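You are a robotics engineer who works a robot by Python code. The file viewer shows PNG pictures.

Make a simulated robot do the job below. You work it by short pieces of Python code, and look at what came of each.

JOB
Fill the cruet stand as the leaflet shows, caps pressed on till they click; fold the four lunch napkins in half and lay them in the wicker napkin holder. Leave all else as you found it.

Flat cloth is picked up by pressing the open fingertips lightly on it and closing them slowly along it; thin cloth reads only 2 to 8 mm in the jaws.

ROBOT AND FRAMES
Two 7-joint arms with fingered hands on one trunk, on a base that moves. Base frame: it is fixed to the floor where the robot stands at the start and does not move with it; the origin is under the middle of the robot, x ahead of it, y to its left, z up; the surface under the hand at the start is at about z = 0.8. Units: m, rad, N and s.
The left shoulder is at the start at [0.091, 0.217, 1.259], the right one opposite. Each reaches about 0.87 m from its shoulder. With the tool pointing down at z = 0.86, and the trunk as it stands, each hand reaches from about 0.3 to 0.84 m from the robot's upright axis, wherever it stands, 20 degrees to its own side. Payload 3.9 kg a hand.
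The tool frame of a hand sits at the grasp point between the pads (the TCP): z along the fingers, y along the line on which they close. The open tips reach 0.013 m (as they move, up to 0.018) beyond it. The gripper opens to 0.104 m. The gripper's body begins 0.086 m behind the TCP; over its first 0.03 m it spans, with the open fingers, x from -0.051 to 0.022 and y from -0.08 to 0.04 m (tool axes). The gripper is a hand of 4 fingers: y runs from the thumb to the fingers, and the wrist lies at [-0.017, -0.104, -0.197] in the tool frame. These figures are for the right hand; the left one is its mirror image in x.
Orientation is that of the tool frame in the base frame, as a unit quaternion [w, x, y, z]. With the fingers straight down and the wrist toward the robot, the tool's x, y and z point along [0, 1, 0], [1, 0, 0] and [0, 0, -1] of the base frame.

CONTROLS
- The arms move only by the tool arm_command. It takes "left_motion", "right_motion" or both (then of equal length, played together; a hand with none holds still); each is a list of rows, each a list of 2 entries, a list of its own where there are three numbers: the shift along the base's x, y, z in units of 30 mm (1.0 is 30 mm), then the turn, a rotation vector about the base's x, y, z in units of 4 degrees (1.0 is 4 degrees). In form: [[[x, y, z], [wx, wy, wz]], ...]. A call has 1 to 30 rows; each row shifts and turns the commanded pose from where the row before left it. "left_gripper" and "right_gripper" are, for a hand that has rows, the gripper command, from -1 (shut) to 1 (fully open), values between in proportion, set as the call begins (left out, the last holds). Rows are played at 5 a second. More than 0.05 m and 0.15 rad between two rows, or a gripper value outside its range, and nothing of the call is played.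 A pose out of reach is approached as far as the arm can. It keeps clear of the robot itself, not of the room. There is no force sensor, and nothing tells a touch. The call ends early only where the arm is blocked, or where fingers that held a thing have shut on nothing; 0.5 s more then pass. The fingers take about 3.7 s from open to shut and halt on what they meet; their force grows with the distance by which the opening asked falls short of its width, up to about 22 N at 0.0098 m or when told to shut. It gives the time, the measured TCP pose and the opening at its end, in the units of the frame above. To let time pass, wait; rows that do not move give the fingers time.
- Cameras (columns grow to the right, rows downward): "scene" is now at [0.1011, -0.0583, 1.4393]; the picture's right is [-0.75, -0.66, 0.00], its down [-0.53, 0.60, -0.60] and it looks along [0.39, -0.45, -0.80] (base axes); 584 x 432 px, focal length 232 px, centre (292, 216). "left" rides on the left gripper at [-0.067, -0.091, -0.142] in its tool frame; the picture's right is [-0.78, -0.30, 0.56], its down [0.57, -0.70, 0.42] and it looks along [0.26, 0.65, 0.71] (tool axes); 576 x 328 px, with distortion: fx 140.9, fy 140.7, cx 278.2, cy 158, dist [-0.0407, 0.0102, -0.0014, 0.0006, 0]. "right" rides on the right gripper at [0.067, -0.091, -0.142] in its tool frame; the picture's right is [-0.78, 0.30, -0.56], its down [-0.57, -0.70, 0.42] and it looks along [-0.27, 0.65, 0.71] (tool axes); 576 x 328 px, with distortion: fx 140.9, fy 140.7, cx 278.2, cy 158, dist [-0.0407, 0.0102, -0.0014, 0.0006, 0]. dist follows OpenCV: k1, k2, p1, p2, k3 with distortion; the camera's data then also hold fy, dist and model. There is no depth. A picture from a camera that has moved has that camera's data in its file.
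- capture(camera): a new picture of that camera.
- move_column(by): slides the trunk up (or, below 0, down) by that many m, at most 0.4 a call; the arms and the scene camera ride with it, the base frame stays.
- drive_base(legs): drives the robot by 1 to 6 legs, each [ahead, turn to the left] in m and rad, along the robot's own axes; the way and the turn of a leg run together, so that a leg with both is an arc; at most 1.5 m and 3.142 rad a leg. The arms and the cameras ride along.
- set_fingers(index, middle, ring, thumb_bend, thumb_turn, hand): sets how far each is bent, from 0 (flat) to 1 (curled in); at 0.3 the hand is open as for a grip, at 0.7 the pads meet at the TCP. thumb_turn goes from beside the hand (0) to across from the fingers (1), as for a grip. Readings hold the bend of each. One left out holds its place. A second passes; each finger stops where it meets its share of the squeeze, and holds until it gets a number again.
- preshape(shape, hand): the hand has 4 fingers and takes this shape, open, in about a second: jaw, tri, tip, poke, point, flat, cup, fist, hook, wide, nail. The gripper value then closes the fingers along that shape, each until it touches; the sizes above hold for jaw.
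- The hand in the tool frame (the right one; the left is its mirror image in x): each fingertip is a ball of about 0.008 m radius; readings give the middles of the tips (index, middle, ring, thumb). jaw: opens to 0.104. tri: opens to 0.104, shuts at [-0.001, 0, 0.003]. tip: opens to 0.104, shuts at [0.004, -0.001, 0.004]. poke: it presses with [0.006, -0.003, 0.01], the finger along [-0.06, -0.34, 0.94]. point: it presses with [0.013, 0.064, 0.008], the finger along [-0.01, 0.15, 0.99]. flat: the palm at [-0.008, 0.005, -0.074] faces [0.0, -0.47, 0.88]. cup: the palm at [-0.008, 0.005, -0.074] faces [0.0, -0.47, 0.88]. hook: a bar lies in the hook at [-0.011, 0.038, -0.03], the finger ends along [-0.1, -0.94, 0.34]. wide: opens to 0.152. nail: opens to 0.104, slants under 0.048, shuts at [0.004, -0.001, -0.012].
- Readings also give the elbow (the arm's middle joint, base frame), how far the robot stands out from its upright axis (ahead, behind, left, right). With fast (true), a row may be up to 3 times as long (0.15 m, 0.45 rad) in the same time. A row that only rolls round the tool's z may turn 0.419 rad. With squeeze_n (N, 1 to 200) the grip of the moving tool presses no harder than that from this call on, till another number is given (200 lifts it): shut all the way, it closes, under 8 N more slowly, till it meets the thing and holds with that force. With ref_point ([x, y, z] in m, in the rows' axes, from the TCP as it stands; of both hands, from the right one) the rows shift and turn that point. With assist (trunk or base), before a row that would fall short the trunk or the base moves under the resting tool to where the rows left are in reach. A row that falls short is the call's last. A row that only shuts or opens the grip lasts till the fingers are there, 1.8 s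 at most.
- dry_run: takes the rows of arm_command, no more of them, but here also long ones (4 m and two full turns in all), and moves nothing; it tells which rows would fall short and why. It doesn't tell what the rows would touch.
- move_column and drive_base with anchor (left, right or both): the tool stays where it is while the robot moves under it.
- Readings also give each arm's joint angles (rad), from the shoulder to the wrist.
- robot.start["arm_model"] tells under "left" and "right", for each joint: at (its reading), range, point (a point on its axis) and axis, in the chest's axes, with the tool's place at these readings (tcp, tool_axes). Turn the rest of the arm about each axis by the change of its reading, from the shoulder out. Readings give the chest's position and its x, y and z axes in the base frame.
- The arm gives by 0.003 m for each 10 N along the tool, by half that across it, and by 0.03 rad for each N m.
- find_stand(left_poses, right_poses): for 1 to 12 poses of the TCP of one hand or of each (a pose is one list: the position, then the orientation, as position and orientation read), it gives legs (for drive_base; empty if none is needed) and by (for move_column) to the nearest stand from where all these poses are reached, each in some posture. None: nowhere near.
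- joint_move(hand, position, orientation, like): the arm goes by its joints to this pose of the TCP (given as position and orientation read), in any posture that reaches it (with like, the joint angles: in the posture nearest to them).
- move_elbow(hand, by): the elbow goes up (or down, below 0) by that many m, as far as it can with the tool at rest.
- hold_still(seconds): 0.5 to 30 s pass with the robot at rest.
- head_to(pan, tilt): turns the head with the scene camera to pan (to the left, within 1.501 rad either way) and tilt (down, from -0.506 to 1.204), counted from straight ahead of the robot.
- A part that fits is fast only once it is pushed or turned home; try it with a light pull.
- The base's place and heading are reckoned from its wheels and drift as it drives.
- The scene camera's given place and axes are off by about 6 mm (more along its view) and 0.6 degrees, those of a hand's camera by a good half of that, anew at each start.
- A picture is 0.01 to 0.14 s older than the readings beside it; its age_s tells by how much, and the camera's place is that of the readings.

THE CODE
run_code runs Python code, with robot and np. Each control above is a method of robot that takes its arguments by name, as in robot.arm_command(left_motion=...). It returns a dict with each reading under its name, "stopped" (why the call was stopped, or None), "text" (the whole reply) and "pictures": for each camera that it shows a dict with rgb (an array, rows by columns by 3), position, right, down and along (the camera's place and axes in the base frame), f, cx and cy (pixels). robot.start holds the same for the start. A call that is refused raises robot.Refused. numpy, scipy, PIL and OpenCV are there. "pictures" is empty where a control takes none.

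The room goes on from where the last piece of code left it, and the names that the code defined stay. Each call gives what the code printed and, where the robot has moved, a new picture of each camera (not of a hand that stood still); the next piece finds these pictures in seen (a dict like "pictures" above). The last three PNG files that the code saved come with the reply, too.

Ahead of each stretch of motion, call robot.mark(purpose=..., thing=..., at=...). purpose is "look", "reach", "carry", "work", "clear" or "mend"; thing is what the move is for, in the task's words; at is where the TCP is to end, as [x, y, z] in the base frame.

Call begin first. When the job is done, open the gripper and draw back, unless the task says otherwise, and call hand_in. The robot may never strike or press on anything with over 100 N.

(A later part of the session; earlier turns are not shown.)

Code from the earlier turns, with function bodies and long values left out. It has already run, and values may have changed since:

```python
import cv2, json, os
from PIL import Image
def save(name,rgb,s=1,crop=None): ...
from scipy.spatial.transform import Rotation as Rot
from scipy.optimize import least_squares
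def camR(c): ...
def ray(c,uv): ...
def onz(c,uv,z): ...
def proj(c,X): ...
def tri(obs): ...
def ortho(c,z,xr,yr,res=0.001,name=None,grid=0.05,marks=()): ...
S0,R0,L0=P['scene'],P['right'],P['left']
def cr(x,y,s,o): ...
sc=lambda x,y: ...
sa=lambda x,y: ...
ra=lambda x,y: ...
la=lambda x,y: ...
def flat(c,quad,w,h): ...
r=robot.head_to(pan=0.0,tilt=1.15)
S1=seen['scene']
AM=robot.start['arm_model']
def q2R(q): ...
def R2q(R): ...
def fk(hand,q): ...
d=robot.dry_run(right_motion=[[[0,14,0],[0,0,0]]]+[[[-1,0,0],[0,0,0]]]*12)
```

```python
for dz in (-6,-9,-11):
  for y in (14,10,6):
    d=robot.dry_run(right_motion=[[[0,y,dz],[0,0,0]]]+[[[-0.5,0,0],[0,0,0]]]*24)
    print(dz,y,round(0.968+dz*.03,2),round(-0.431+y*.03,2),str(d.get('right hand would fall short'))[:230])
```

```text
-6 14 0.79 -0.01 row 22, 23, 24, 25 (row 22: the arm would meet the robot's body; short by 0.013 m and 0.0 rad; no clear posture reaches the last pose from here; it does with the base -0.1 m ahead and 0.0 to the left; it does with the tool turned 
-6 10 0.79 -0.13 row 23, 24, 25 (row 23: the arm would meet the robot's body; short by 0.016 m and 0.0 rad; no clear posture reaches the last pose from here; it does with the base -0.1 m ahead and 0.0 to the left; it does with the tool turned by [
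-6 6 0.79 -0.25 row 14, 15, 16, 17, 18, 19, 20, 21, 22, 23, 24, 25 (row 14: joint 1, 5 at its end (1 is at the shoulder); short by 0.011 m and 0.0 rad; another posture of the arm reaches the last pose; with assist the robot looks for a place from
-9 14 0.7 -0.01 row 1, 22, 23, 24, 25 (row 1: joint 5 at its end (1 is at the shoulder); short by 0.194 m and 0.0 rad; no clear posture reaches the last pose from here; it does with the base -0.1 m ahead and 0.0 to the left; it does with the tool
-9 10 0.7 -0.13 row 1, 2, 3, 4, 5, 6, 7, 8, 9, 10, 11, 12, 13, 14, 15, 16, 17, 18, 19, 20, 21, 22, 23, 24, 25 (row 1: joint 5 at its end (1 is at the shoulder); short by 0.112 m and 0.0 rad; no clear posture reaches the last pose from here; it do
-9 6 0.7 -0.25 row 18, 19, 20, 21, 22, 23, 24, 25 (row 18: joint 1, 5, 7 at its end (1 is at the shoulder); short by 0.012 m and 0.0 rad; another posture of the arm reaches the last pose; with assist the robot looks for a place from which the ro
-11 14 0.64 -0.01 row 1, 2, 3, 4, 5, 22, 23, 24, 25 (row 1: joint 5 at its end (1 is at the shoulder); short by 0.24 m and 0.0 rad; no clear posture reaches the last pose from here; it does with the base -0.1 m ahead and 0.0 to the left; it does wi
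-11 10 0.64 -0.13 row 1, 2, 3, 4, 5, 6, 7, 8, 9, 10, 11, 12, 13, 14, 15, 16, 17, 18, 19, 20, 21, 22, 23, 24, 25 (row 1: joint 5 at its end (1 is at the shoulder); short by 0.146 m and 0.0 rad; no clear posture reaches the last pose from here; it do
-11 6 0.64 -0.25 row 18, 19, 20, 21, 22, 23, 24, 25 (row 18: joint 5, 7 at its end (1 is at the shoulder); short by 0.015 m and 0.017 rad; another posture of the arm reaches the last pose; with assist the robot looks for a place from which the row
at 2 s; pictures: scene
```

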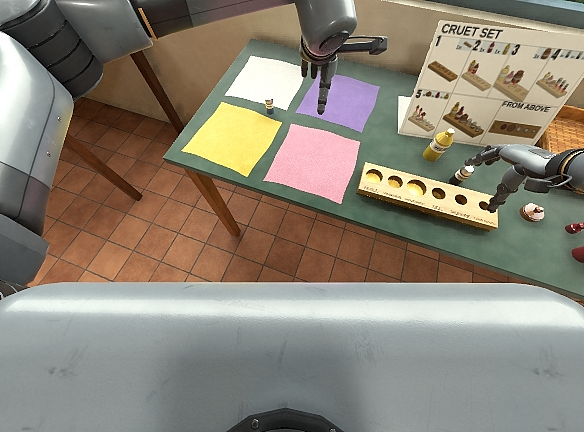

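```python
TH=np.radians(-20.1); nv=np.array([np.cos(TH),np.sin(TH)]); tv=np.array([-np.sin(TH),np.cos(TH)])
def nt2xy(n,t): return n*nv+t*tv
def xy2nt(p): return np.array([np.dot(p[:2],nv),np.dot(p[:2],tv)])
Rdown=np.array([[0,1,0],[1,0,0],[0,0,-1.]]).T
def Rz(a): return Rot.from_euler('z',a).as_matrix()
def ik(hand,p,R,q0,w=1e-3,qref=None):
    lo,hi=np.array(AM[hand]['range']).T
    qref=np.array(q0 if qref is None else qref)
    def f(q):
        P_,R_,_=fk(hand,q)
        return np.r_[(P_-p)*10,Rot.from_matrix(R_@R.T).as_rotvec()*2,w*(q-qref)]
    s=least_squares(f,np.clip(q0,lo+1e-3,hi-1e-3),bounds=(lo,hi))
    return s.x,np.linalg.norm(s.fun[:6])
rng=np.random.default_rng(0)
for hand,p in (('right',[0.40,-0.1,-0.34]),('right',[0.40,-0.55,-0.34]),('left',[0.40,0.1,-0.34]),('left',[0.7,0.3,-0.34])):
    lo,hi=np.array(AM[hand]['range']).T; out=[]
    for i in range(16):
        q,e=ik(hand,np.array(p),Rdown,rng.uniform(lo,hi))
        if e<5e-3: out.append((fk(hand,q)[2][3].round(2),q.round(2)))
    print(hand,p)
    for el,q in sorted(out,key=lambda a:a[0][2]): print('  ',el,q)
```

```text
right [0.4, -0.1, -0.34]
   [-0.03 -0.14 -0.26] [-0.46 -0.2  -0.65  2.29 -0.57 -1.35  0.21]
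   [ 0.21 -0.45 -0.12] [ 0.57  1.09 -1.34  2.47  0.11 -1.44  1.6 ]
   [ 0.22 -0.45 -0.1 ] [ 0.66  1.12 -1.42  2.48  0.13 -1.43  1.66]
   [ 0.23 -0.45 -0.09] [ 0.7   1.11 -1.04  2.36 -2.64  1.41 -1.76]
   [ 0.32 -0.4   0.06] [ 1.53  1.08 -1.83  2.33 -2.5   1.19 -1.25]
right [0.4, -0.55, -0.34]
   [ 0.19 -0.26 -0.26] [ 0.38  0.05  1.42  1.8  -2.86  1.75  1.89]
   [ 0.03 -0.36 -0.25] [-0.2   0.44  0.64  1.96  0.79 -1.42 -0.4 ]
   [ 0.   -0.39 -0.23] [-0.32  0.58  0.56  1.97  0.89 -1.3  -0.29]
   [ 0.01 -0.4  -0.22] [-0.29  0.6   0.75  1.65 -2.1   1.28  2.49]
   [-0.01 -0.4  -0.22] [-0.35  0.62  0.54  1.97  0.92 -1.26 -0.26]
   [ 0.34 -0.22 -0.14] [ 1.06  0.06  1.74  1.78 -0.38 -1.72 -1.53]
   [-0.04 -0.46 -0.12] [-0.6   0.99  0.42  1.98  1.12 -0.91 -0.06]
   [-0.03 -0.47 -0.12] [-0.57  1.03  0.48  1.61 -1.7   0.89  2.65]
   [ 0.02 -0.51  0.05] [-1.15  1.67  0.36  1.65 -0.63  0.26  2.22]
   [ 0.04 -0.5   0.08] [ 1.55  2.1  -2.49  1.81 -0.12  0.14  1.69]
   [ 0.04 -0.5   0.08] [ 1.64  2.11 -2.57  1.78 -0.24  0.17  1.8 ]
   [ 0.33 -0.35  0.12] [ 1.89  0.83  2.57  1.62 -1.34 -0.98 -2.17]
   [ 0.11 -0.48  0.15] [ 2.76  1.69  2.57  1.93  1.93  0.1  -0.05]
   [ 0.11 -0.48  0.15] [ 2.76  1.69  2.57  1.93  1.93  0.1  -0.05]
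   [ 0.11 -0.48  0.15] [ 2.76  1.69  2.57  1.93  1.93  0.1  -0.05]
left [0.4, 0.1, -0.34]
   [-0.04  0.1  -0.24] [-0.6  -0.4  -0.29  2.44  2.86  1.28  2.86]
   [ 0.12  0.41 -0.22] [ 0.12  0.78 -0.96  2.42 -0.07 -1.53  1.18]
   [ 0.21  0.45 -0.11] [ 0.6   1.1  -1.37  2.47  0.11 -1.44  1.62]
   [ 0.24  0.45 -0.07] [ 0.86  1.16 -1.61  2.49  0.16 -1.38  1.79]
   [ 0.27  0.44 -0.03] [ 1.09  1.17 -1.82  2.49  0.19 -1.33  1.92]
   [ 0.27  0.45 -0.03] [ 1.06  1.17 -1.8   2.49  0.18 -1.34  1.91]
   [ 0.27  0.44 -0.03] [ 1.01  1.16 -1.33  2.35 -2.58  1.34 -1.57]
   [0.3  0.42 0.02] [ 1.38  1.14 -2.09  2.5   0.21 -1.26  2.1 ]
   [0.32 0.39 0.07] [ 1.64  1.05 -2.33  2.49  0.23 -1.17  2.28]
   [0.33 0.35 0.11] [ 1.79  0.94 -2.06  2.32 -2.46  1.1  -1.06]
   [0.34 0.25 0.17] [ 2.11  0.63 -2.33  2.29 -2.42  0.91 -0.68]
left [0.7, 0.3, -0.34]
   [ 0.26  0.25 -0.22] [ 0.58  0.13  0.16  1.31  0.09 -1.24 -0.02]
   [ 0.26  0.3  -0.21] [ 0.56  0.3   0.3   1.23 -2.86  1.21  2.91]
   [ 0.25  0.32 -0.21] [ 0.54  0.41 -0.16  1.36  0.35 -1.19  0.23]
   [ 0.27  0.2  -0.21] [ 0.66 -0.03  0.39  1.28 -0.09 -1.24 -0.18]
   [ 0.27  0.2  -0.21] [ 0.66 -0.02  0.38  1.28 -0.08 -1.24 -0.18]
   [ 0.29  0.16 -0.19] [ 0.82 -0.21  1.07  1.37  2.86  1.21  2.39]
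   [ 0.34  0.1  -0.07] [ 1.38 -0.31  1.69  1.17 -0.82 -0.97 -0.78]
   [ 0.35  0.09 -0.03] [ 1.59 -0.26  2.26  1.45  2.38  0.87  1.78]
   [0.3  0.42 0.01] [ 1.31  1.13 -1.78  1.49  0.97 -0.52  1.13]
   [0.31 0.4  0.04] [ 1.5   1.09 -2.08  1.49  0.97 -0.39  1.3 ]
   [0.33 0.37 0.07] [ 1.68  0.95 -2.45  1.16 -0.8   0.2  -3.  ]
at 2 s; pictures: none, as the robot has not moved
```

```python
def height(c,base_uv,top_uv,z0=0.8):
    b=onz(c,base_uv,z0); s=least_squares(lambda z:proj(c,[b[0],b[1],z[0]])-np.array(top_uv),[0.9]); return b.round(3),xy2nt(b).round(3),s.x.round(3),s.fun.round(1)
print('vinegar',height(S0,sa(1058,635),sa(1098,535)))
print('oil',height(S0,sa(451,658),sa(434,545)))
print('mustard',height(S0,sa(1066,478),sa(1088,417)))
print('pepper',height(S0,sa(595,685),sa(595,618)))
print('salt',height(S0,sc(642,345),sc(605,285)))
print('tooth',height(S0,sc(467,722),sc(405,680)))
save('a.png',S0['rgb'],5,(370,60,584,432))
for uv in [(515,300),(540,325),(584,368)]: print(xy2nt(onz(S0,uv,0)).round(3))
for uv in [sa(1100,395),sa(1250,505)]: print(xy2nt(onz(S0,uv,0.8)).round(3))
```

```text
vinegar (array([ 0.277, -0.791,  0.8  ]), array([ 0.532, -0.648]), array([0.897]), array([0.4, 0.1]))
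oil (array([ 0.618, -0.46 ,  0.8  ]), array([ 0.738, -0.219]), array([0.91]), array([-0.1,  0. ]))
mustard (array([ 0.369, -0.975,  0.8  ]), array([ 0.681, -0.789]), array([0.861]), array([0.1, 0. ]))
pepper (array([ 0.515, -0.511,  0.8  ]), array([ 0.659, -0.303]), array([0.868]), array([-0.2,  0. ]))
salt (array([ 1.07 , -0.158,  0.8  ]), array([1.06 , 0.219]), array([0.857]), array([-1. ,  0.7]))
tooth (array([0.813, 0.08 , 0.8  ]), array([0.736, 0.354]), array([0.852]), array([ 0.3, -0.4]))
[-0.158 -1.418]
[-0.311 -1.406]
[-0.539 -1.392]
[ 0.763 -0.905]
[ 0.576 -0.903]
at 2 s; pictures: a.png
```

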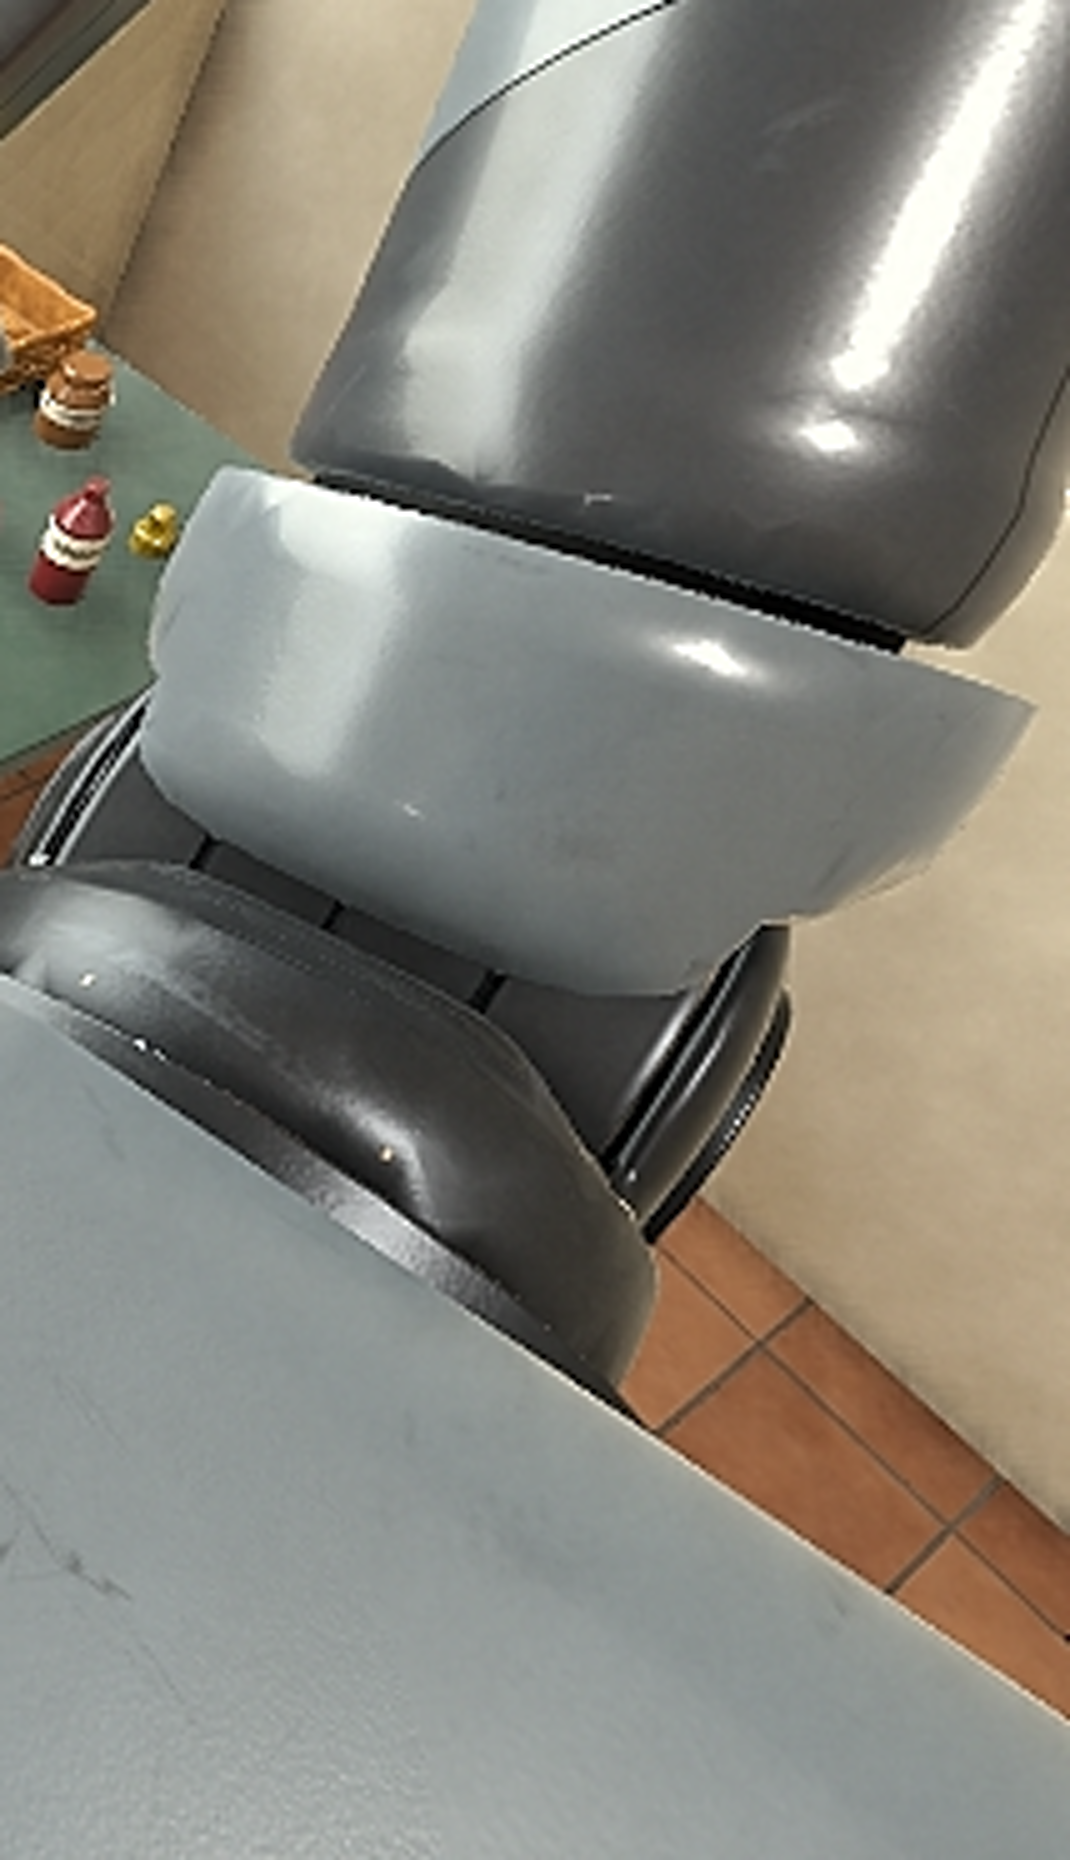

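```python
def wrap(a): return (a+np.pi)%(2*np.pi)-np.pi
st=dict(robot.start)
def upd(r):
    for k,v in r.items():
        if k not in('pictures','text'): st[k]=v
    if r.get('stopped'): print('STOPPED:',r['stopped'])
    return r
def legs_to(xy,hd):
    x,y,h=st['robot x, y, heading']; d=np.array(xy)-[x,y]; a=np.arctan2(d[1],d[0])
    return [[0,float(wrap(a-h))],[float(np.linalg.norm(d)),0],[0,float(wrap(hd-a))]]
legs=legs_to(nt2xy(0.13,-0.19),TH); print(legs)
o=nt2xy(0.738,-0.219)
robot.mark(purpose='reach',thing='oil bottle',at=[o[0],o[1],0.88])
r=upd(robot.drive_base(legs=legs))
r=upd(robot.head_to(pan=-0.3,tilt=0.95))
print(r['text'])
```

```text
[[0, -1.331634866178038], [0.22747839570152287, 0], [0, 0.9808236865271773]]
time: 10.5
left_position: [0.5838, -0.5062, 1.0417]
left_orientation: [0.003, 0.827, 0.563, -0.002]
left_width: 0.1036
left_shape: jaw
left_bend: [0.3, 0.3, 0.3, 0.3, 0.98]
left_fingertips: [[-0.0122, 0.0594, 0.0033], [0.011, 0.0604, 0.0041], [0.0352, 0.0605, 0.0004], [0.0005, -0.0605, 0.001]]
left_joint angles: [1.511, 0.583, -1.255, 1.433, -2.143, 1.326, -1.922]
left_elbow: [0.497, -0.1088, 1.2671]
right_position: [0.2515, -0.7667, 0.9684]
right_orientation: [-0.002, 0.827, 0.562, -0.002]
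right_width: 0.1036
right_shape: jaw
right_bend: [0.3, 0.3, 0.3, 0.3, 0.98]
right_fingertips: [[0.0117, 0.0595, 0.0026], [-0.0113, 0.0597, 0.0033], [-0.034, 0.06, -0.0001], [0.0005, -0.0601, 0.0016]]
right_joint angles: [-0.202, 2.559, -0.56, 2.126, -2.149, -0.127, -1.819]
right_elbow: [0.0181, -0.639, 1.465]
trunk travel left (down, up): [-0.693, 0.247]
robot x, y, heading: [0.0476, -0.2233, -0.371]
stands out: [0.68, 0.24, 0.33, 0.51]
chest position: [0.048, -0.2232, 1.2401]
chest axes: [[0.9303, -0.3668, -0.0002], [0.3668, 0.9303, 0.0001], [0.0001, -0.0002, 1.0]]
head pan, tilt: [-0.298, 0.948]
at 11 s; pictures: scene, right, left
```

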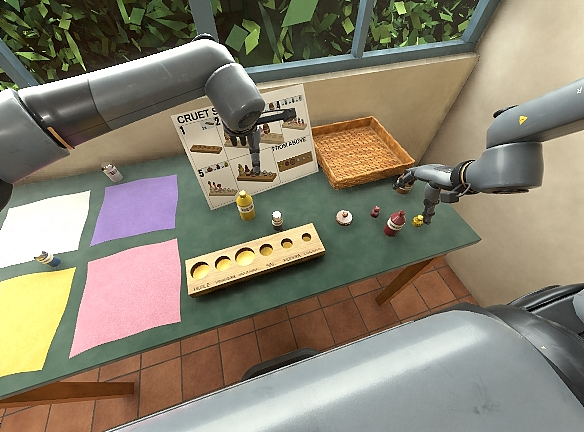

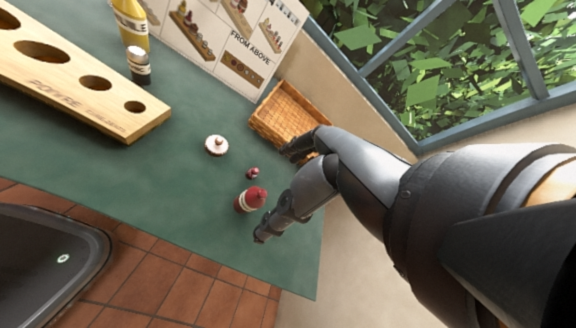

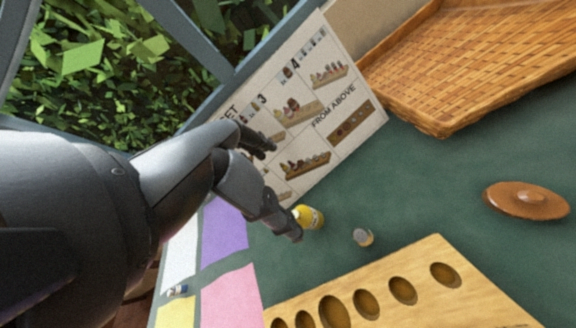

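```python
def cap(cam,n=4):
    cs=[robot.capture(camera=cam)['pictures'][cam] for i in range(n)]
    c=dict(cs[-1]); c['rgb']=np.mean([x['rgb'].astype(float) for x in cs],0).round().astype(np.uint8); return c
S2,R2,L2=cap('scene'),cap('right'),cap('left',8)
save('a.png',S2['rgb'],5,(175,95,455,305))
save('b.png',R2['rgb'],4,(0,0,340,250))
save('c.png',L2['rgb'],4,(250,0,576,328))
```

```text
at 11 s; pictures: a.png, b.png, c.png
```

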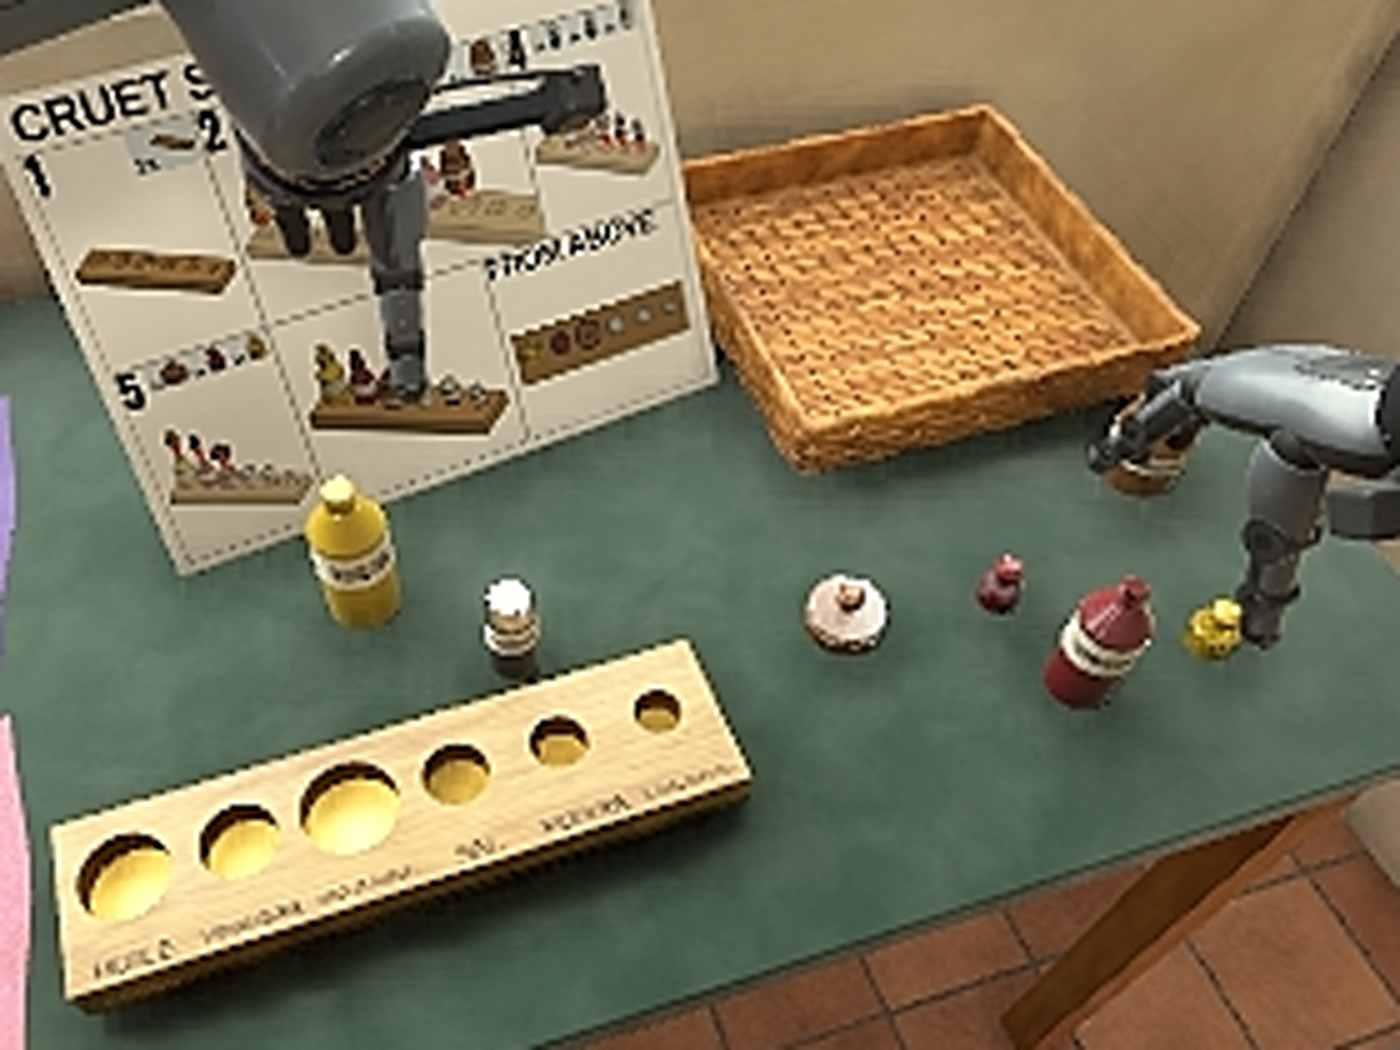

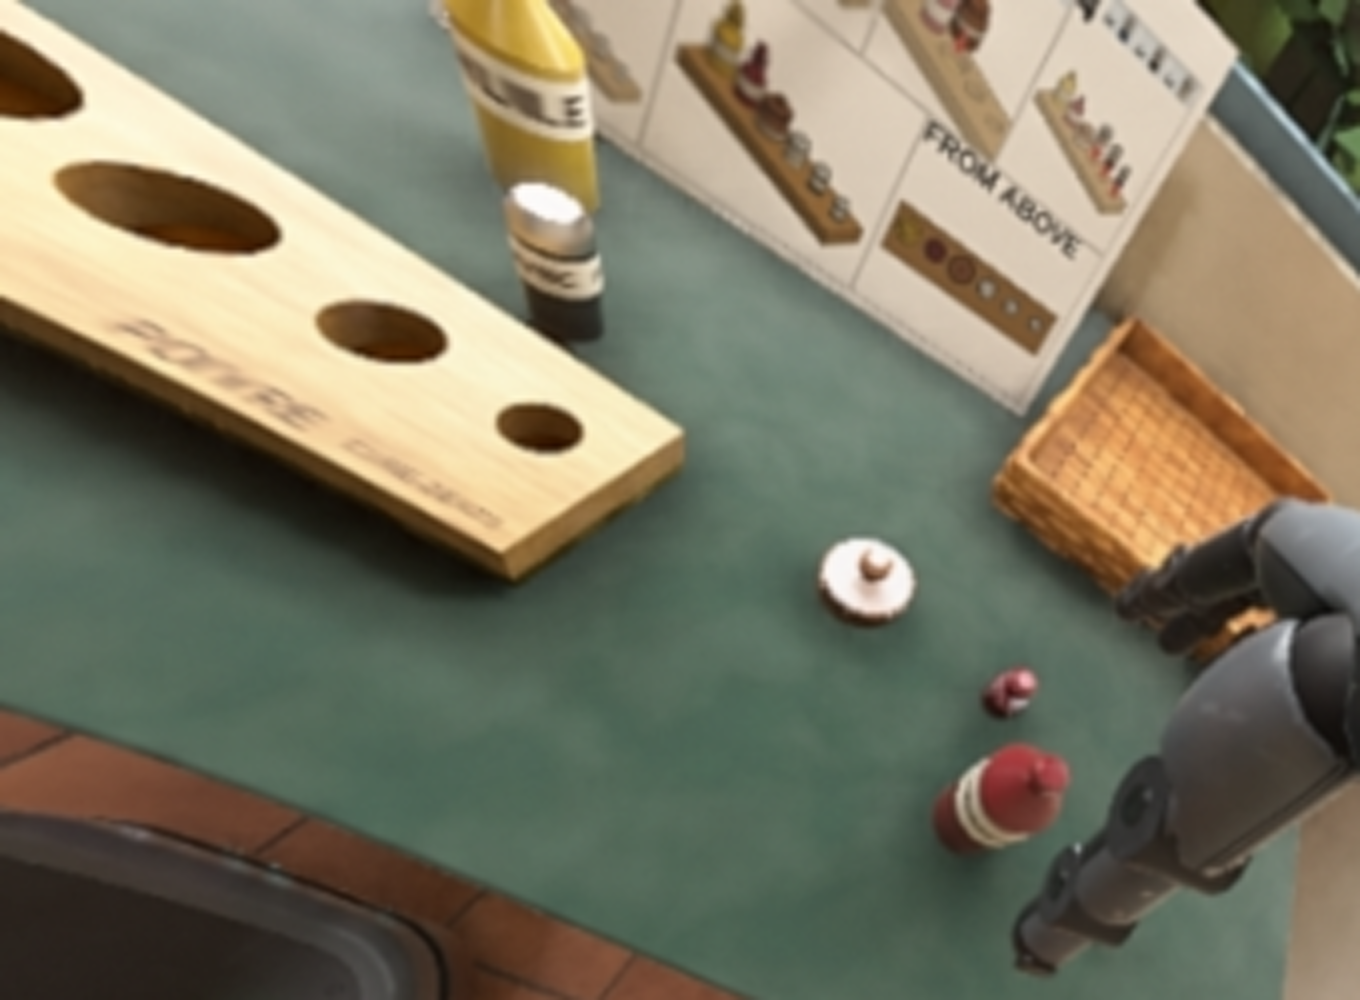

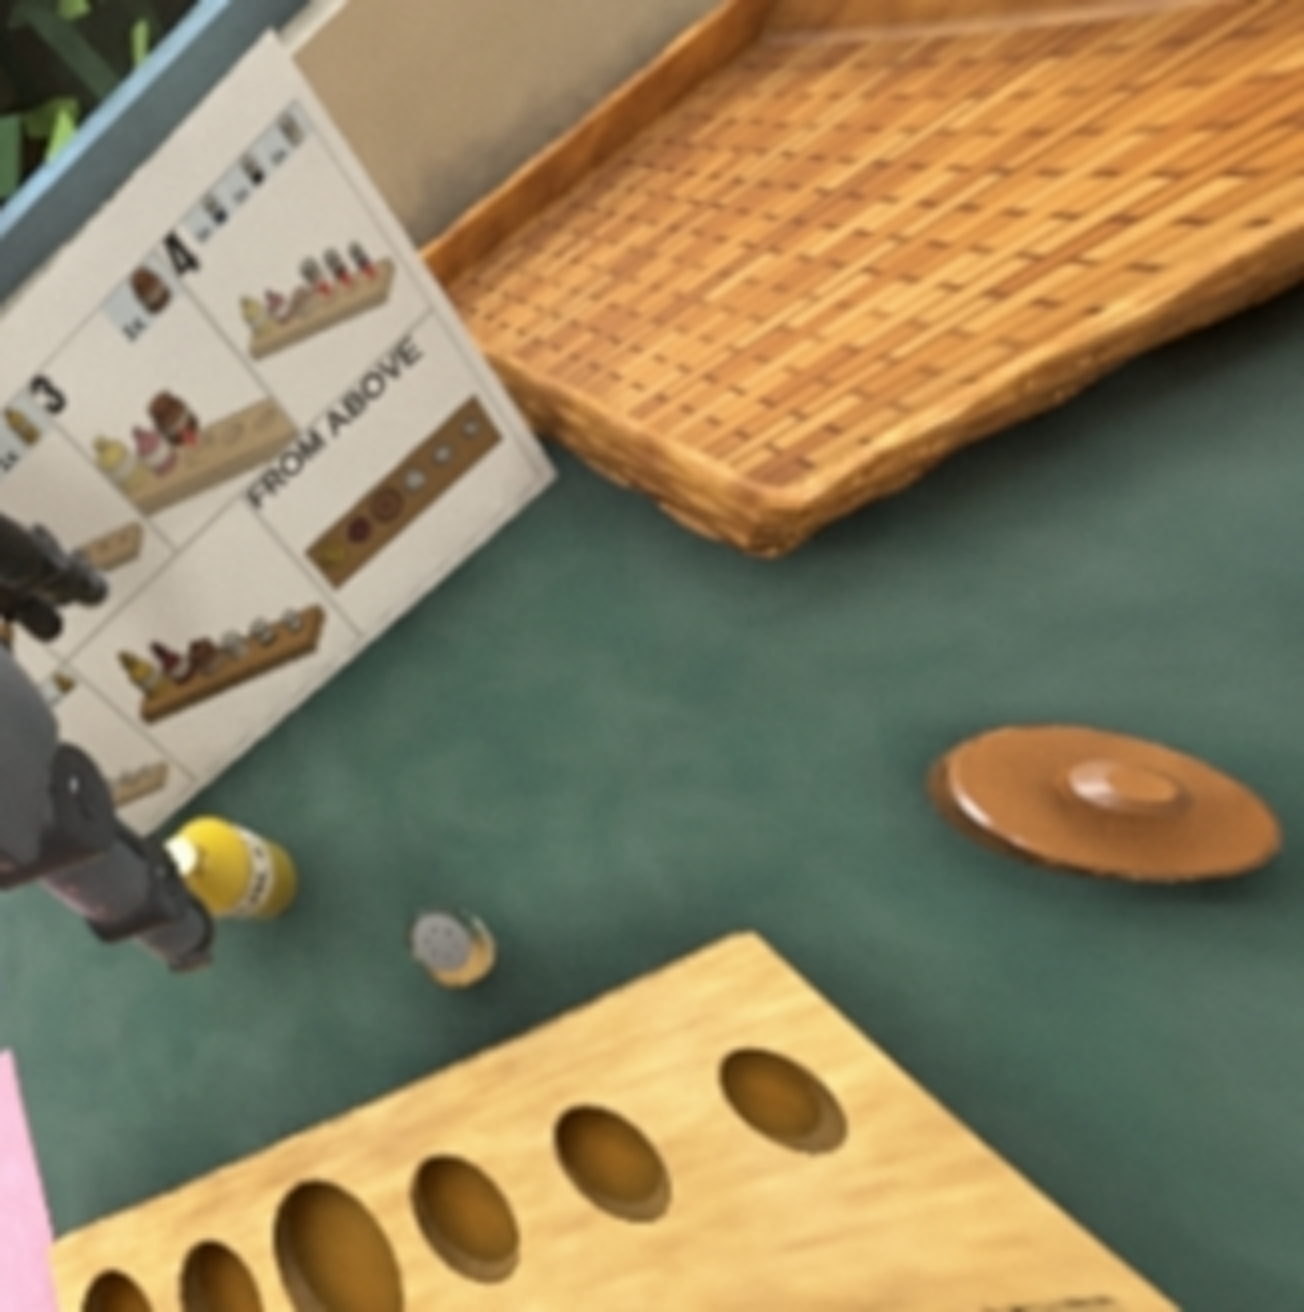

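```python
s2=lambda x,y:cr(x,y,5,(175,95)); r2=lambda x,y:cr(x,y,4,(0,0)); l2=lambda x,y:cr(x,y,4,(250,0)); s1=lambda x,y:cr(x,y,5,(340,10))
CAMS=dict(S0=S0,S1=S1,R0=R0,L0=L0,S2=S2,R2=R2,L2=L2)
PTS={
'pinkFR':dict(S0=sc(1015,540),R0=ra(340,300),L0=la(589,463),S1=s1(102,660),S2=s2(10,714),L2=l2(10,1048)),
'purNR':dict(S0=sc(989,503),R0=ra(378,290),L0=la(565,428),S1=s1(109,614)),
'purFR':dict(S0=sc(922,293),R0=ra(551,270),L0=la(501,251),S1=s1(199,384),S2=s2(9,396)),
'purNL':dict(S0=sc(607,632),R0=ra(210,63),L0=la(320,495)),
'pinkFL':dict(S0=sc(624,690),R0=ra(142,55),L0=la(326,538)),
'pinkNR':dict(S0=sc(1135,838),L0=la(766,871)),
'pinkNL':dict(S0=sc(676,1061),L0=la(343,832)),
'yelFR':dict(S0=sc(572,719),L0=la(304,548)),
'yelNR':dict(S0=sc(564,1125),L0=la(290,833),R0=ra(105,24)),
'whNR':dict(S0=sc(555,652),L0=la(298,501)),
'stFL':dict(S0=sa(241,853),R0=ra(250,328),L0=la(706,568),S1=s1(127,760),S2=s2(49,829)),
'stNL':dict(S0=sa(301,974),R0=ra(65,367),L0=la(815,768),S1=s1(88,895),S2=s2(69,999)),
'stNR':dict(S0=sa(823,729),R0=ra(568,953),S1=s1(790,1089),S2=s2(752,778),R2=r2(504,551)),
'stFR':dict(S2=s2(684,639),R2=r2(683,430),L2=l2(750,930)),
'lfBL':dict(S0=sa(283,663),R0=ra(496,391),L0=la(716,337),S1=s1(294,620),S2=s2(182,577)),
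'lfBR':dict(S2=s2(719,381),R2=r2(1022,416),L2=l2(556,478)),
'lfTL':dict(S0=sa(76,232),R0=ra(775,90),S1=s1(497,50)),
'lfTR':dict(S0=sa(606,77),R0=ra(1104,497),R2=r2(1240,52),L2=l2(274,29)),
}
def sheet(items,name,cols=8):
    h,w=items[0].shape[:2]; rows=-(-len(items)//cols); im=np.zeros((rows*(h+3),cols*(w+3),3),np.uint8)
    for i,a in enumerate(items): im[(i//cols)*(h+3):(i//cols)*(h+3)+h,(i%cols)*(w+3):(i%cols)*(w+3)+w]=a
    Image.fromarray(im).save(name)
def patch(c,uv,half=6,s=12,txt=''):
    g=(np.arange(2*half*s+1)-half*s)/s
    U,V=np.meshgrid(g+uv[0],g+uv[1]); im=cv2.remap(c['rgb'],U.astype(np.float32),V.astype(np.float32),cv2.INTER_CUBIC)
    cv2.drawMarker(im,(half*s,half*s),(255,0,0),cv2.MARKER_CROSS,14,1); cv2.putText(im,txt,(2,11),0,.4,(0,0,255),1); return im
sheet([patch(CAMS[k],uv,txt=p+' '+k) for p,o in PTS.items() for k,uv in o.items()],'a.png',10)
def corr(c,e,b=None):
    c=dict(c); R=camR(c); p=np.array(c['position'])+R@e[:3]; R=R@Rot.from_rotvec(e[3:6]).as_matrix()
    if b is not None: p=Rz(b[2])@p+[b[0],b[1],0]; R=Rz(b[2])@R
    c['position']=p; c['right'],c['down'],c['along']=R.T; return c
names=list(PTS); X0=np.array([tri([(CAMS[k],uv) for k,uv in PTS[p].items()])[0] for p in names])
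flatp=[i for i,p in enumerate(names) if p[:2] in('pi','pu','ye','wh')]; stp=[i for i,p in enumerate(names) if p[:2]=='st']
def cams_of(x):
    E=dict(S=x[0:6],R=x[6:12],L=x[12:18])
    return {k:corr(c,E[k[0]],None if k[1]=='2' else x[18:21]) for k,c in CAMS.items()}
def res(x):
    C=cams_of(x); X=x[23:].reshape(-1,3); o=[]
    for i,p in enumerate(names):
        for k,uv in PTS[p].items(): o+=list((proj(C[k],X[i])-uv)/0.35)
    o+=list(x[0:3]/.005)+list(x[3:6]/.008)+list(x[6:9]/.003)+list(x[9:12]/.006)+list(x[12:15]/.003)+list(x[15:18]/.006)+list(x[18:21]/.03)
    o+=list((X[flatp,2]-x[21])/.001)+list((X[stp,2]-x[22])/.0003)
    return np.array(o)
s=least_squares(res,np.r_[np.zeros(21),.8,.83,X0.ravel()],loss='soft_l1'); x=s.x
print(x[:18].reshape(3,6).round(4),x[18:23].round(4)); print(np.sqrt(np.diag(np.linalg.inv(s.jac.T@s.jac)))[:23].round(4))
C=cams_of(x); X=x[23:].reshape(-1,3)
for i,p in enumerate(names): print(p,X[i].round(4),{k:(proj(C[k],X[i])-uv).round(1).tolist() for k,uv in PTS[p].items()})
```

```text
[[ 0.0013  0.0015  0.0037 -0.0011  0.0017 -0.0018]
 [ 0.0051 -0.0014 -0.0081  0.0175 -0.0045  0.0016]
 [ 0.0016  0.0035  0.0032 -0.0065 -0.0014  0.0077]] [ 0.0028  0.0049 -0.0161  0.8048  0.8363]
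[0.002  0.0025 0.0027 0.0028 0.0026 0.0033 0.003  0.0021 0.0044 0.0039
 0.0037 0.0032 0.0025 0.0036 0.0042 0.0043 0.004  0.0038 0.0019 0.0029
 0.0028 0.0057 0.0054]
pinkFR [ 0.6644 -0.2399  0.8047] {'S0': [-0.4, 0.0], 'R0': [0.7, 0.5], 'L0': [-0.1, 0.1], 'S1': [0.1, -0.1], 'S2': [0.2, 0.2], 'L2': [-0.4, 0.2]}
purNR [ 0.7037 -0.249   0.8049] {'S0': [0.2, 0.2], 'R0': [-0.0, -0.1], 'L0': [-0.0, -0.4], 'S1': [-0.2, 0.1]}
purFR [ 0.9358 -0.351   0.805 ] {'S0': [0.0, 0.1], 'R0': [1.1, 0.1], 'L0': [0.1, 0.2], 'S1': [-0.2, -0.0], 'S2': [-0.0, -0.1]}
purNL [ 0.8033 -0.0206  0.805 ] {'S0': [-0.1, -0.0], 'R0': [-0.4, 0.2], 'L0': [0.0, -0.3]}
pinkFL [ 0.7492 -0.0054  0.8061] {'S0': [-0.2, 0.4], 'R0': [0.1, 0.3], 'L0': [0.0, -0.0]}
pinkNR [ 0.4283 -0.1496  0.805 ] {'S0': [0.0, 0.1], 'L0': [0.0, -0.0]}
pinkNL [0.5141 0.0846 0.8047] {'S0': [-0.1, -0.0], 'L0': [0.1, 0.0]}
yelFR [0.7559 0.0243 0.8047] {'S0': [0.1, -0.1], 'L0': [-0.2, 0.1]}
yelNR [0.6453 0.119  0.7437] {'S0': [-0.0, -28.3], 'L0': [3.1, -47.8], 'R0': [-65.8, -0.2]}
whNR [0.8142 0.0083 0.8047] {'S0': [-0.0, -0.2], 'L0': [-0.0, 0.1]}
stFL [ 0.5559 -0.2313  0.8364] {'S0': [0.2, 0.1], 'R0': [0.1, -0.3], 'L0': [-0.2, 0.2], 'S1': [-0.1, 0.2], 'S2': [0.4, -0.5]}
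stNL [ 0.4612 -0.1971  0.8363] {'S0': [-0.4, 0.2], 'R0': [-0.2, 0.0], 'L0': [0.3, -0.3], 'S1': [0.7, -0.0], 'S2': [-0.9, 0.1]}
stNR [ 0.3344 -0.5587  0.8363] {'S0': [0.3, -0.1], 'R0': [-0.2, -0.2], 'S1': [-0.1, 0.0], 'S2': [0.2, -0.3], 'R2': [-0.0, 0.0]}
stFR [ 0.43   -0.5909  0.8364] {'S2': [0.2, 0.1], 'R2': [0.6, 0.0], 'L2': [-0.2, 0.4]}
lfBL [ 0.6942 -0.3738  0.8069] {'S0': [0.2, -0.1], 'R0': [0.1, -0.3], 'L0': [0.0, 0.0], 'S1': [-0.5, 0.2], 'S2': [0.1, -0.1]}
lfBR [ 0.6071 -0.784   0.8077] {'S2': [-0.2, 0.2], 'R2': [0.2, -0.1], 'L2': [0.1, -0.0]}
lfTL [ 0.8444 -0.4054  1.0682] {'S0': [-0.0, 0.2], 'R0': [-0.0, 0.0], 'S1': [0.1, -0.1]}
lfTR [ 0.7505 -0.8137  1.0689] {'S0': [-0.2, -1.2], 'R0': [0.2, 0.2], 'R2': [-0.6, 0.1], 'L2': [0.0, 0.1]}
at 11 s; pictures: a.png
```

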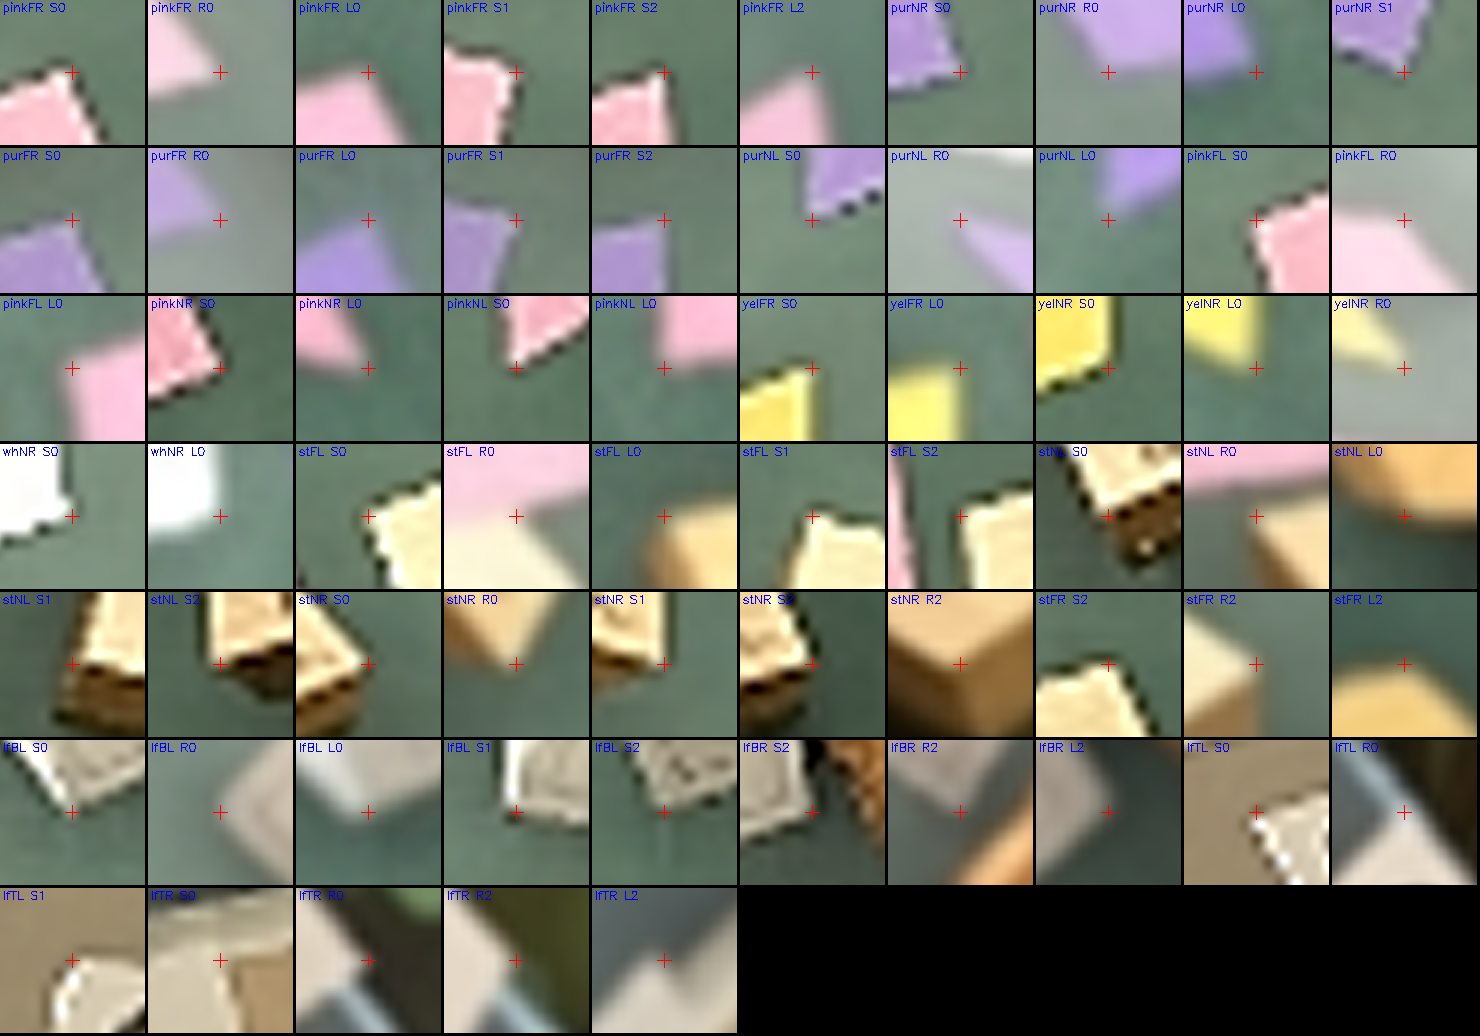

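```python
PTS['yelFR']['R0']=PTS['yelNR'].pop('R0'); PTS['lfTR']['S0']=sa(609,74)
X0=np.array([tri([(CAMS[k],uv) for k,uv in PTS[p].items()])[0] for p in names])
s=least_squares(res,np.r_[np.zeros(21),.8,.83,X0.ravel()],loss='soft_l1'); x=s.x
print(x[:18].reshape(3,6).round(4),x[18:23].round(4))
C=cams_of(x); X=x[23:].reshape(-1,3); E=dict(scene=x[0:6].copy(),right=x[6:12].copy(),left=x[12:18].copy()); ZT=x[21]; ZS=x[22]
for i,p in enumerate(names): print(p,X[i].round(4),{k:(proj(C[k],X[i])-uv).round(1).tolist() for k,uv in PTS[p].items()})
G=dict(zip(names,X))
d=(G['stNL']-G['stNR'])+(G['stFL']-G['stFR']); TH=np.arctan2(d[1],d[0])-np.pi/2; print(np.degrees(TH))
nv=np.array([np.cos(TH),np.sin(TH)]); tv=np.array([-np.sin(TH),np.cos(TH)])
RT=Rz(TH)
def T2B(p): return RT@np.array(p,float)
def B2T(p): return RT.T@np.array(p,float)
def toT(c):
    c=dict(c)
    for k in('position','right','down','along'): c[k]=B2T(c[k])
    return c
CT={k:toT(c) for k,c in C.items()}
for p in names: print(p,B2T(G[p]).round(4))
sheet([ortho(CT[k],ZS,(0.52,0.66),(-0.45,0.0),0.0004,grid=0.02) for k in('S2','R0','L2','R2')],'a.png',1)
```

```text
[[ 0.0027  0.0022  0.0033  0.0008 -0.0006 -0.003 ]
 [ 0.0037 -0.0013 -0.0048  0.0178  0.0019  0.0022]
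 [ 0.0015  0.0013  0.0048 -0.007  -0.0039  0.0062]] [ 2.000e-04  3.800e-03 -1.160e-02  8.008e-01  8.328e-01]
pinkFR [ 0.6679 -0.2389  0.801 ] {'S0': [-0.4, -0.0], 'R0': [0.5, 0.3], 'L0': [-0.1, 0.1], 'S1': [0.1, -0.1], 'S2': [0.2, 0.3], 'L2': [-0.1, 0.1]}
purNR [ 0.708  -0.2483  0.8008] {'S0': [0.2, 0.1], 'R0': [-0.1, -0.1], 'L0': [-0.0, -0.5], 'S1': [-0.1, 0.1]}
purFR [ 0.9434 -0.3498  0.8008] {'S0': [0.1, 0.1], 'R0': [0.8, 0.0], 'L0': [0.1, 0.1], 'S1': [-0.1, -0.1], 'S2': [-0.2, -0.0]}
purNL [ 0.8075 -0.0171  0.8004] {'S0': [-0.0, -0.2], 'R0': [-0.9, -0.1], 'L0': [0.2, -0.4]}
pinkFL [ 0.7536 -0.0023  0.8011] {'S0': [-0.1, 0.2], 'R0': [-0.1, 0.1], 'L0': [0.2, -0.4]}
pinkNR [ 0.4287 -0.1495  0.801 ] {'S0': [0.0, 0.1], 'L0': [0.0, -0.0]}
pinkNL [0.5137 0.0873 0.8008] {'S0': [-0.2, 0.0], 'L0': [0.2, -0.0]}
yelFR [0.7575 0.0286 0.8009] {'S0': [0.0, 0.1], 'L0': [-0.1, 0.3], 'R0': [0.6, -0.1]}
yelNR [0.5272 0.139  0.8004] {'S0': [0.1, -0.1], 'L0': [-0.2, 0.1]}
whNR [0.8175 0.0126 0.8007] {'S0': [-0.1, -0.2], 'L0': [0.1, 0.2]}
stFL [ 0.5582 -0.2312  0.8329] {'S0': [0.2, 0.1], 'R0': [0.0, -0.3], 'L0': [-0.2, 0.2], 'S1': [-0.0, 0.3], 'S2': [0.6, -0.5]}
stNL [ 0.4624 -0.1973  0.8328] {'S0': [-0.4, 0.1], 'R0': [-0.5, 0.1], 'L0': [0.2, -0.4], 'S1': [0.7, 0.0], 'S2': [-0.5, 0.0]}
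stNR [ 0.3369 -0.561   0.8328] {'S0': [0.2, 0.1], 'R0': [0.1, -0.1], 'S1': [-0.1, 0.1], 'S2': [0.1, -0.5], 'R2': [-0.1, 0.1]}
stFR [ 0.4325 -0.5931  0.8329] {'S2': [0.2, 0.1], 'R2': [0.4, 0.1], 'L2': [-0.2, 0.3]}
lfBL [ 0.6988 -0.3741  0.8031] {'S0': [0.3, -0.1], 'R0': [0.1, -0.3], 'L0': [-0.0, 0.0], 'S1': [-0.4, 0.2], 'S2': [0.1, -0.2]}
lfBR [ 0.6119 -0.7879  0.8037] {'S2': [-0.2, 0.2], 'R2': [0.1, -0.0], 'L2': [0.0, -0.0]}
lfTL [ 0.8496 -0.4046  1.0668] {'S0': [0.1, 0.3], 'R0': [-0.1, 0.0], 'S1': [0.0, -0.3]}
lfTR [ 0.7564 -0.8178  1.0679] {'S0': [-0.3, -0.7], 'R0': [-0.0, 0.5], 'R2': [-0.3, -0.0], 'L2': [0.1, -0.0]}
-19.095774610545245
pinkFR [ 0.7093 -0.0072  0.801 ]
purNR [ 0.7502 -0.003   0.8008]
purFR [ 1.0059 -0.0219  0.8008]
purNL [0.7687 0.2481 0.8004]
pinkFL [0.7129 0.2444 0.8011]
pinkNR [ 0.454 -0.001  0.801]
pinkNL [0.4568 0.2505 0.8008]
yelFR [0.7064 0.2748 0.8009]
yelNR [0.4527 0.3038 0.8004]
whNR [0.7684 0.2793 0.8007]
stFL [ 0.6031 -0.0358  0.8329]
stNL [ 0.5015 -0.0351  0.8328]
stNR [ 0.5019 -0.4199  0.8328]
stFR [ 0.6027 -0.419   0.8329]
lfBL [ 0.7827 -0.1249  0.8031]
lfBR [ 0.836  -0.5443  0.8037]
lfTL [ 0.9352 -0.1043  1.0668]
lfTR [ 0.9823 -0.5253  1.0679]
at 11 s; pictures: a.png
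```

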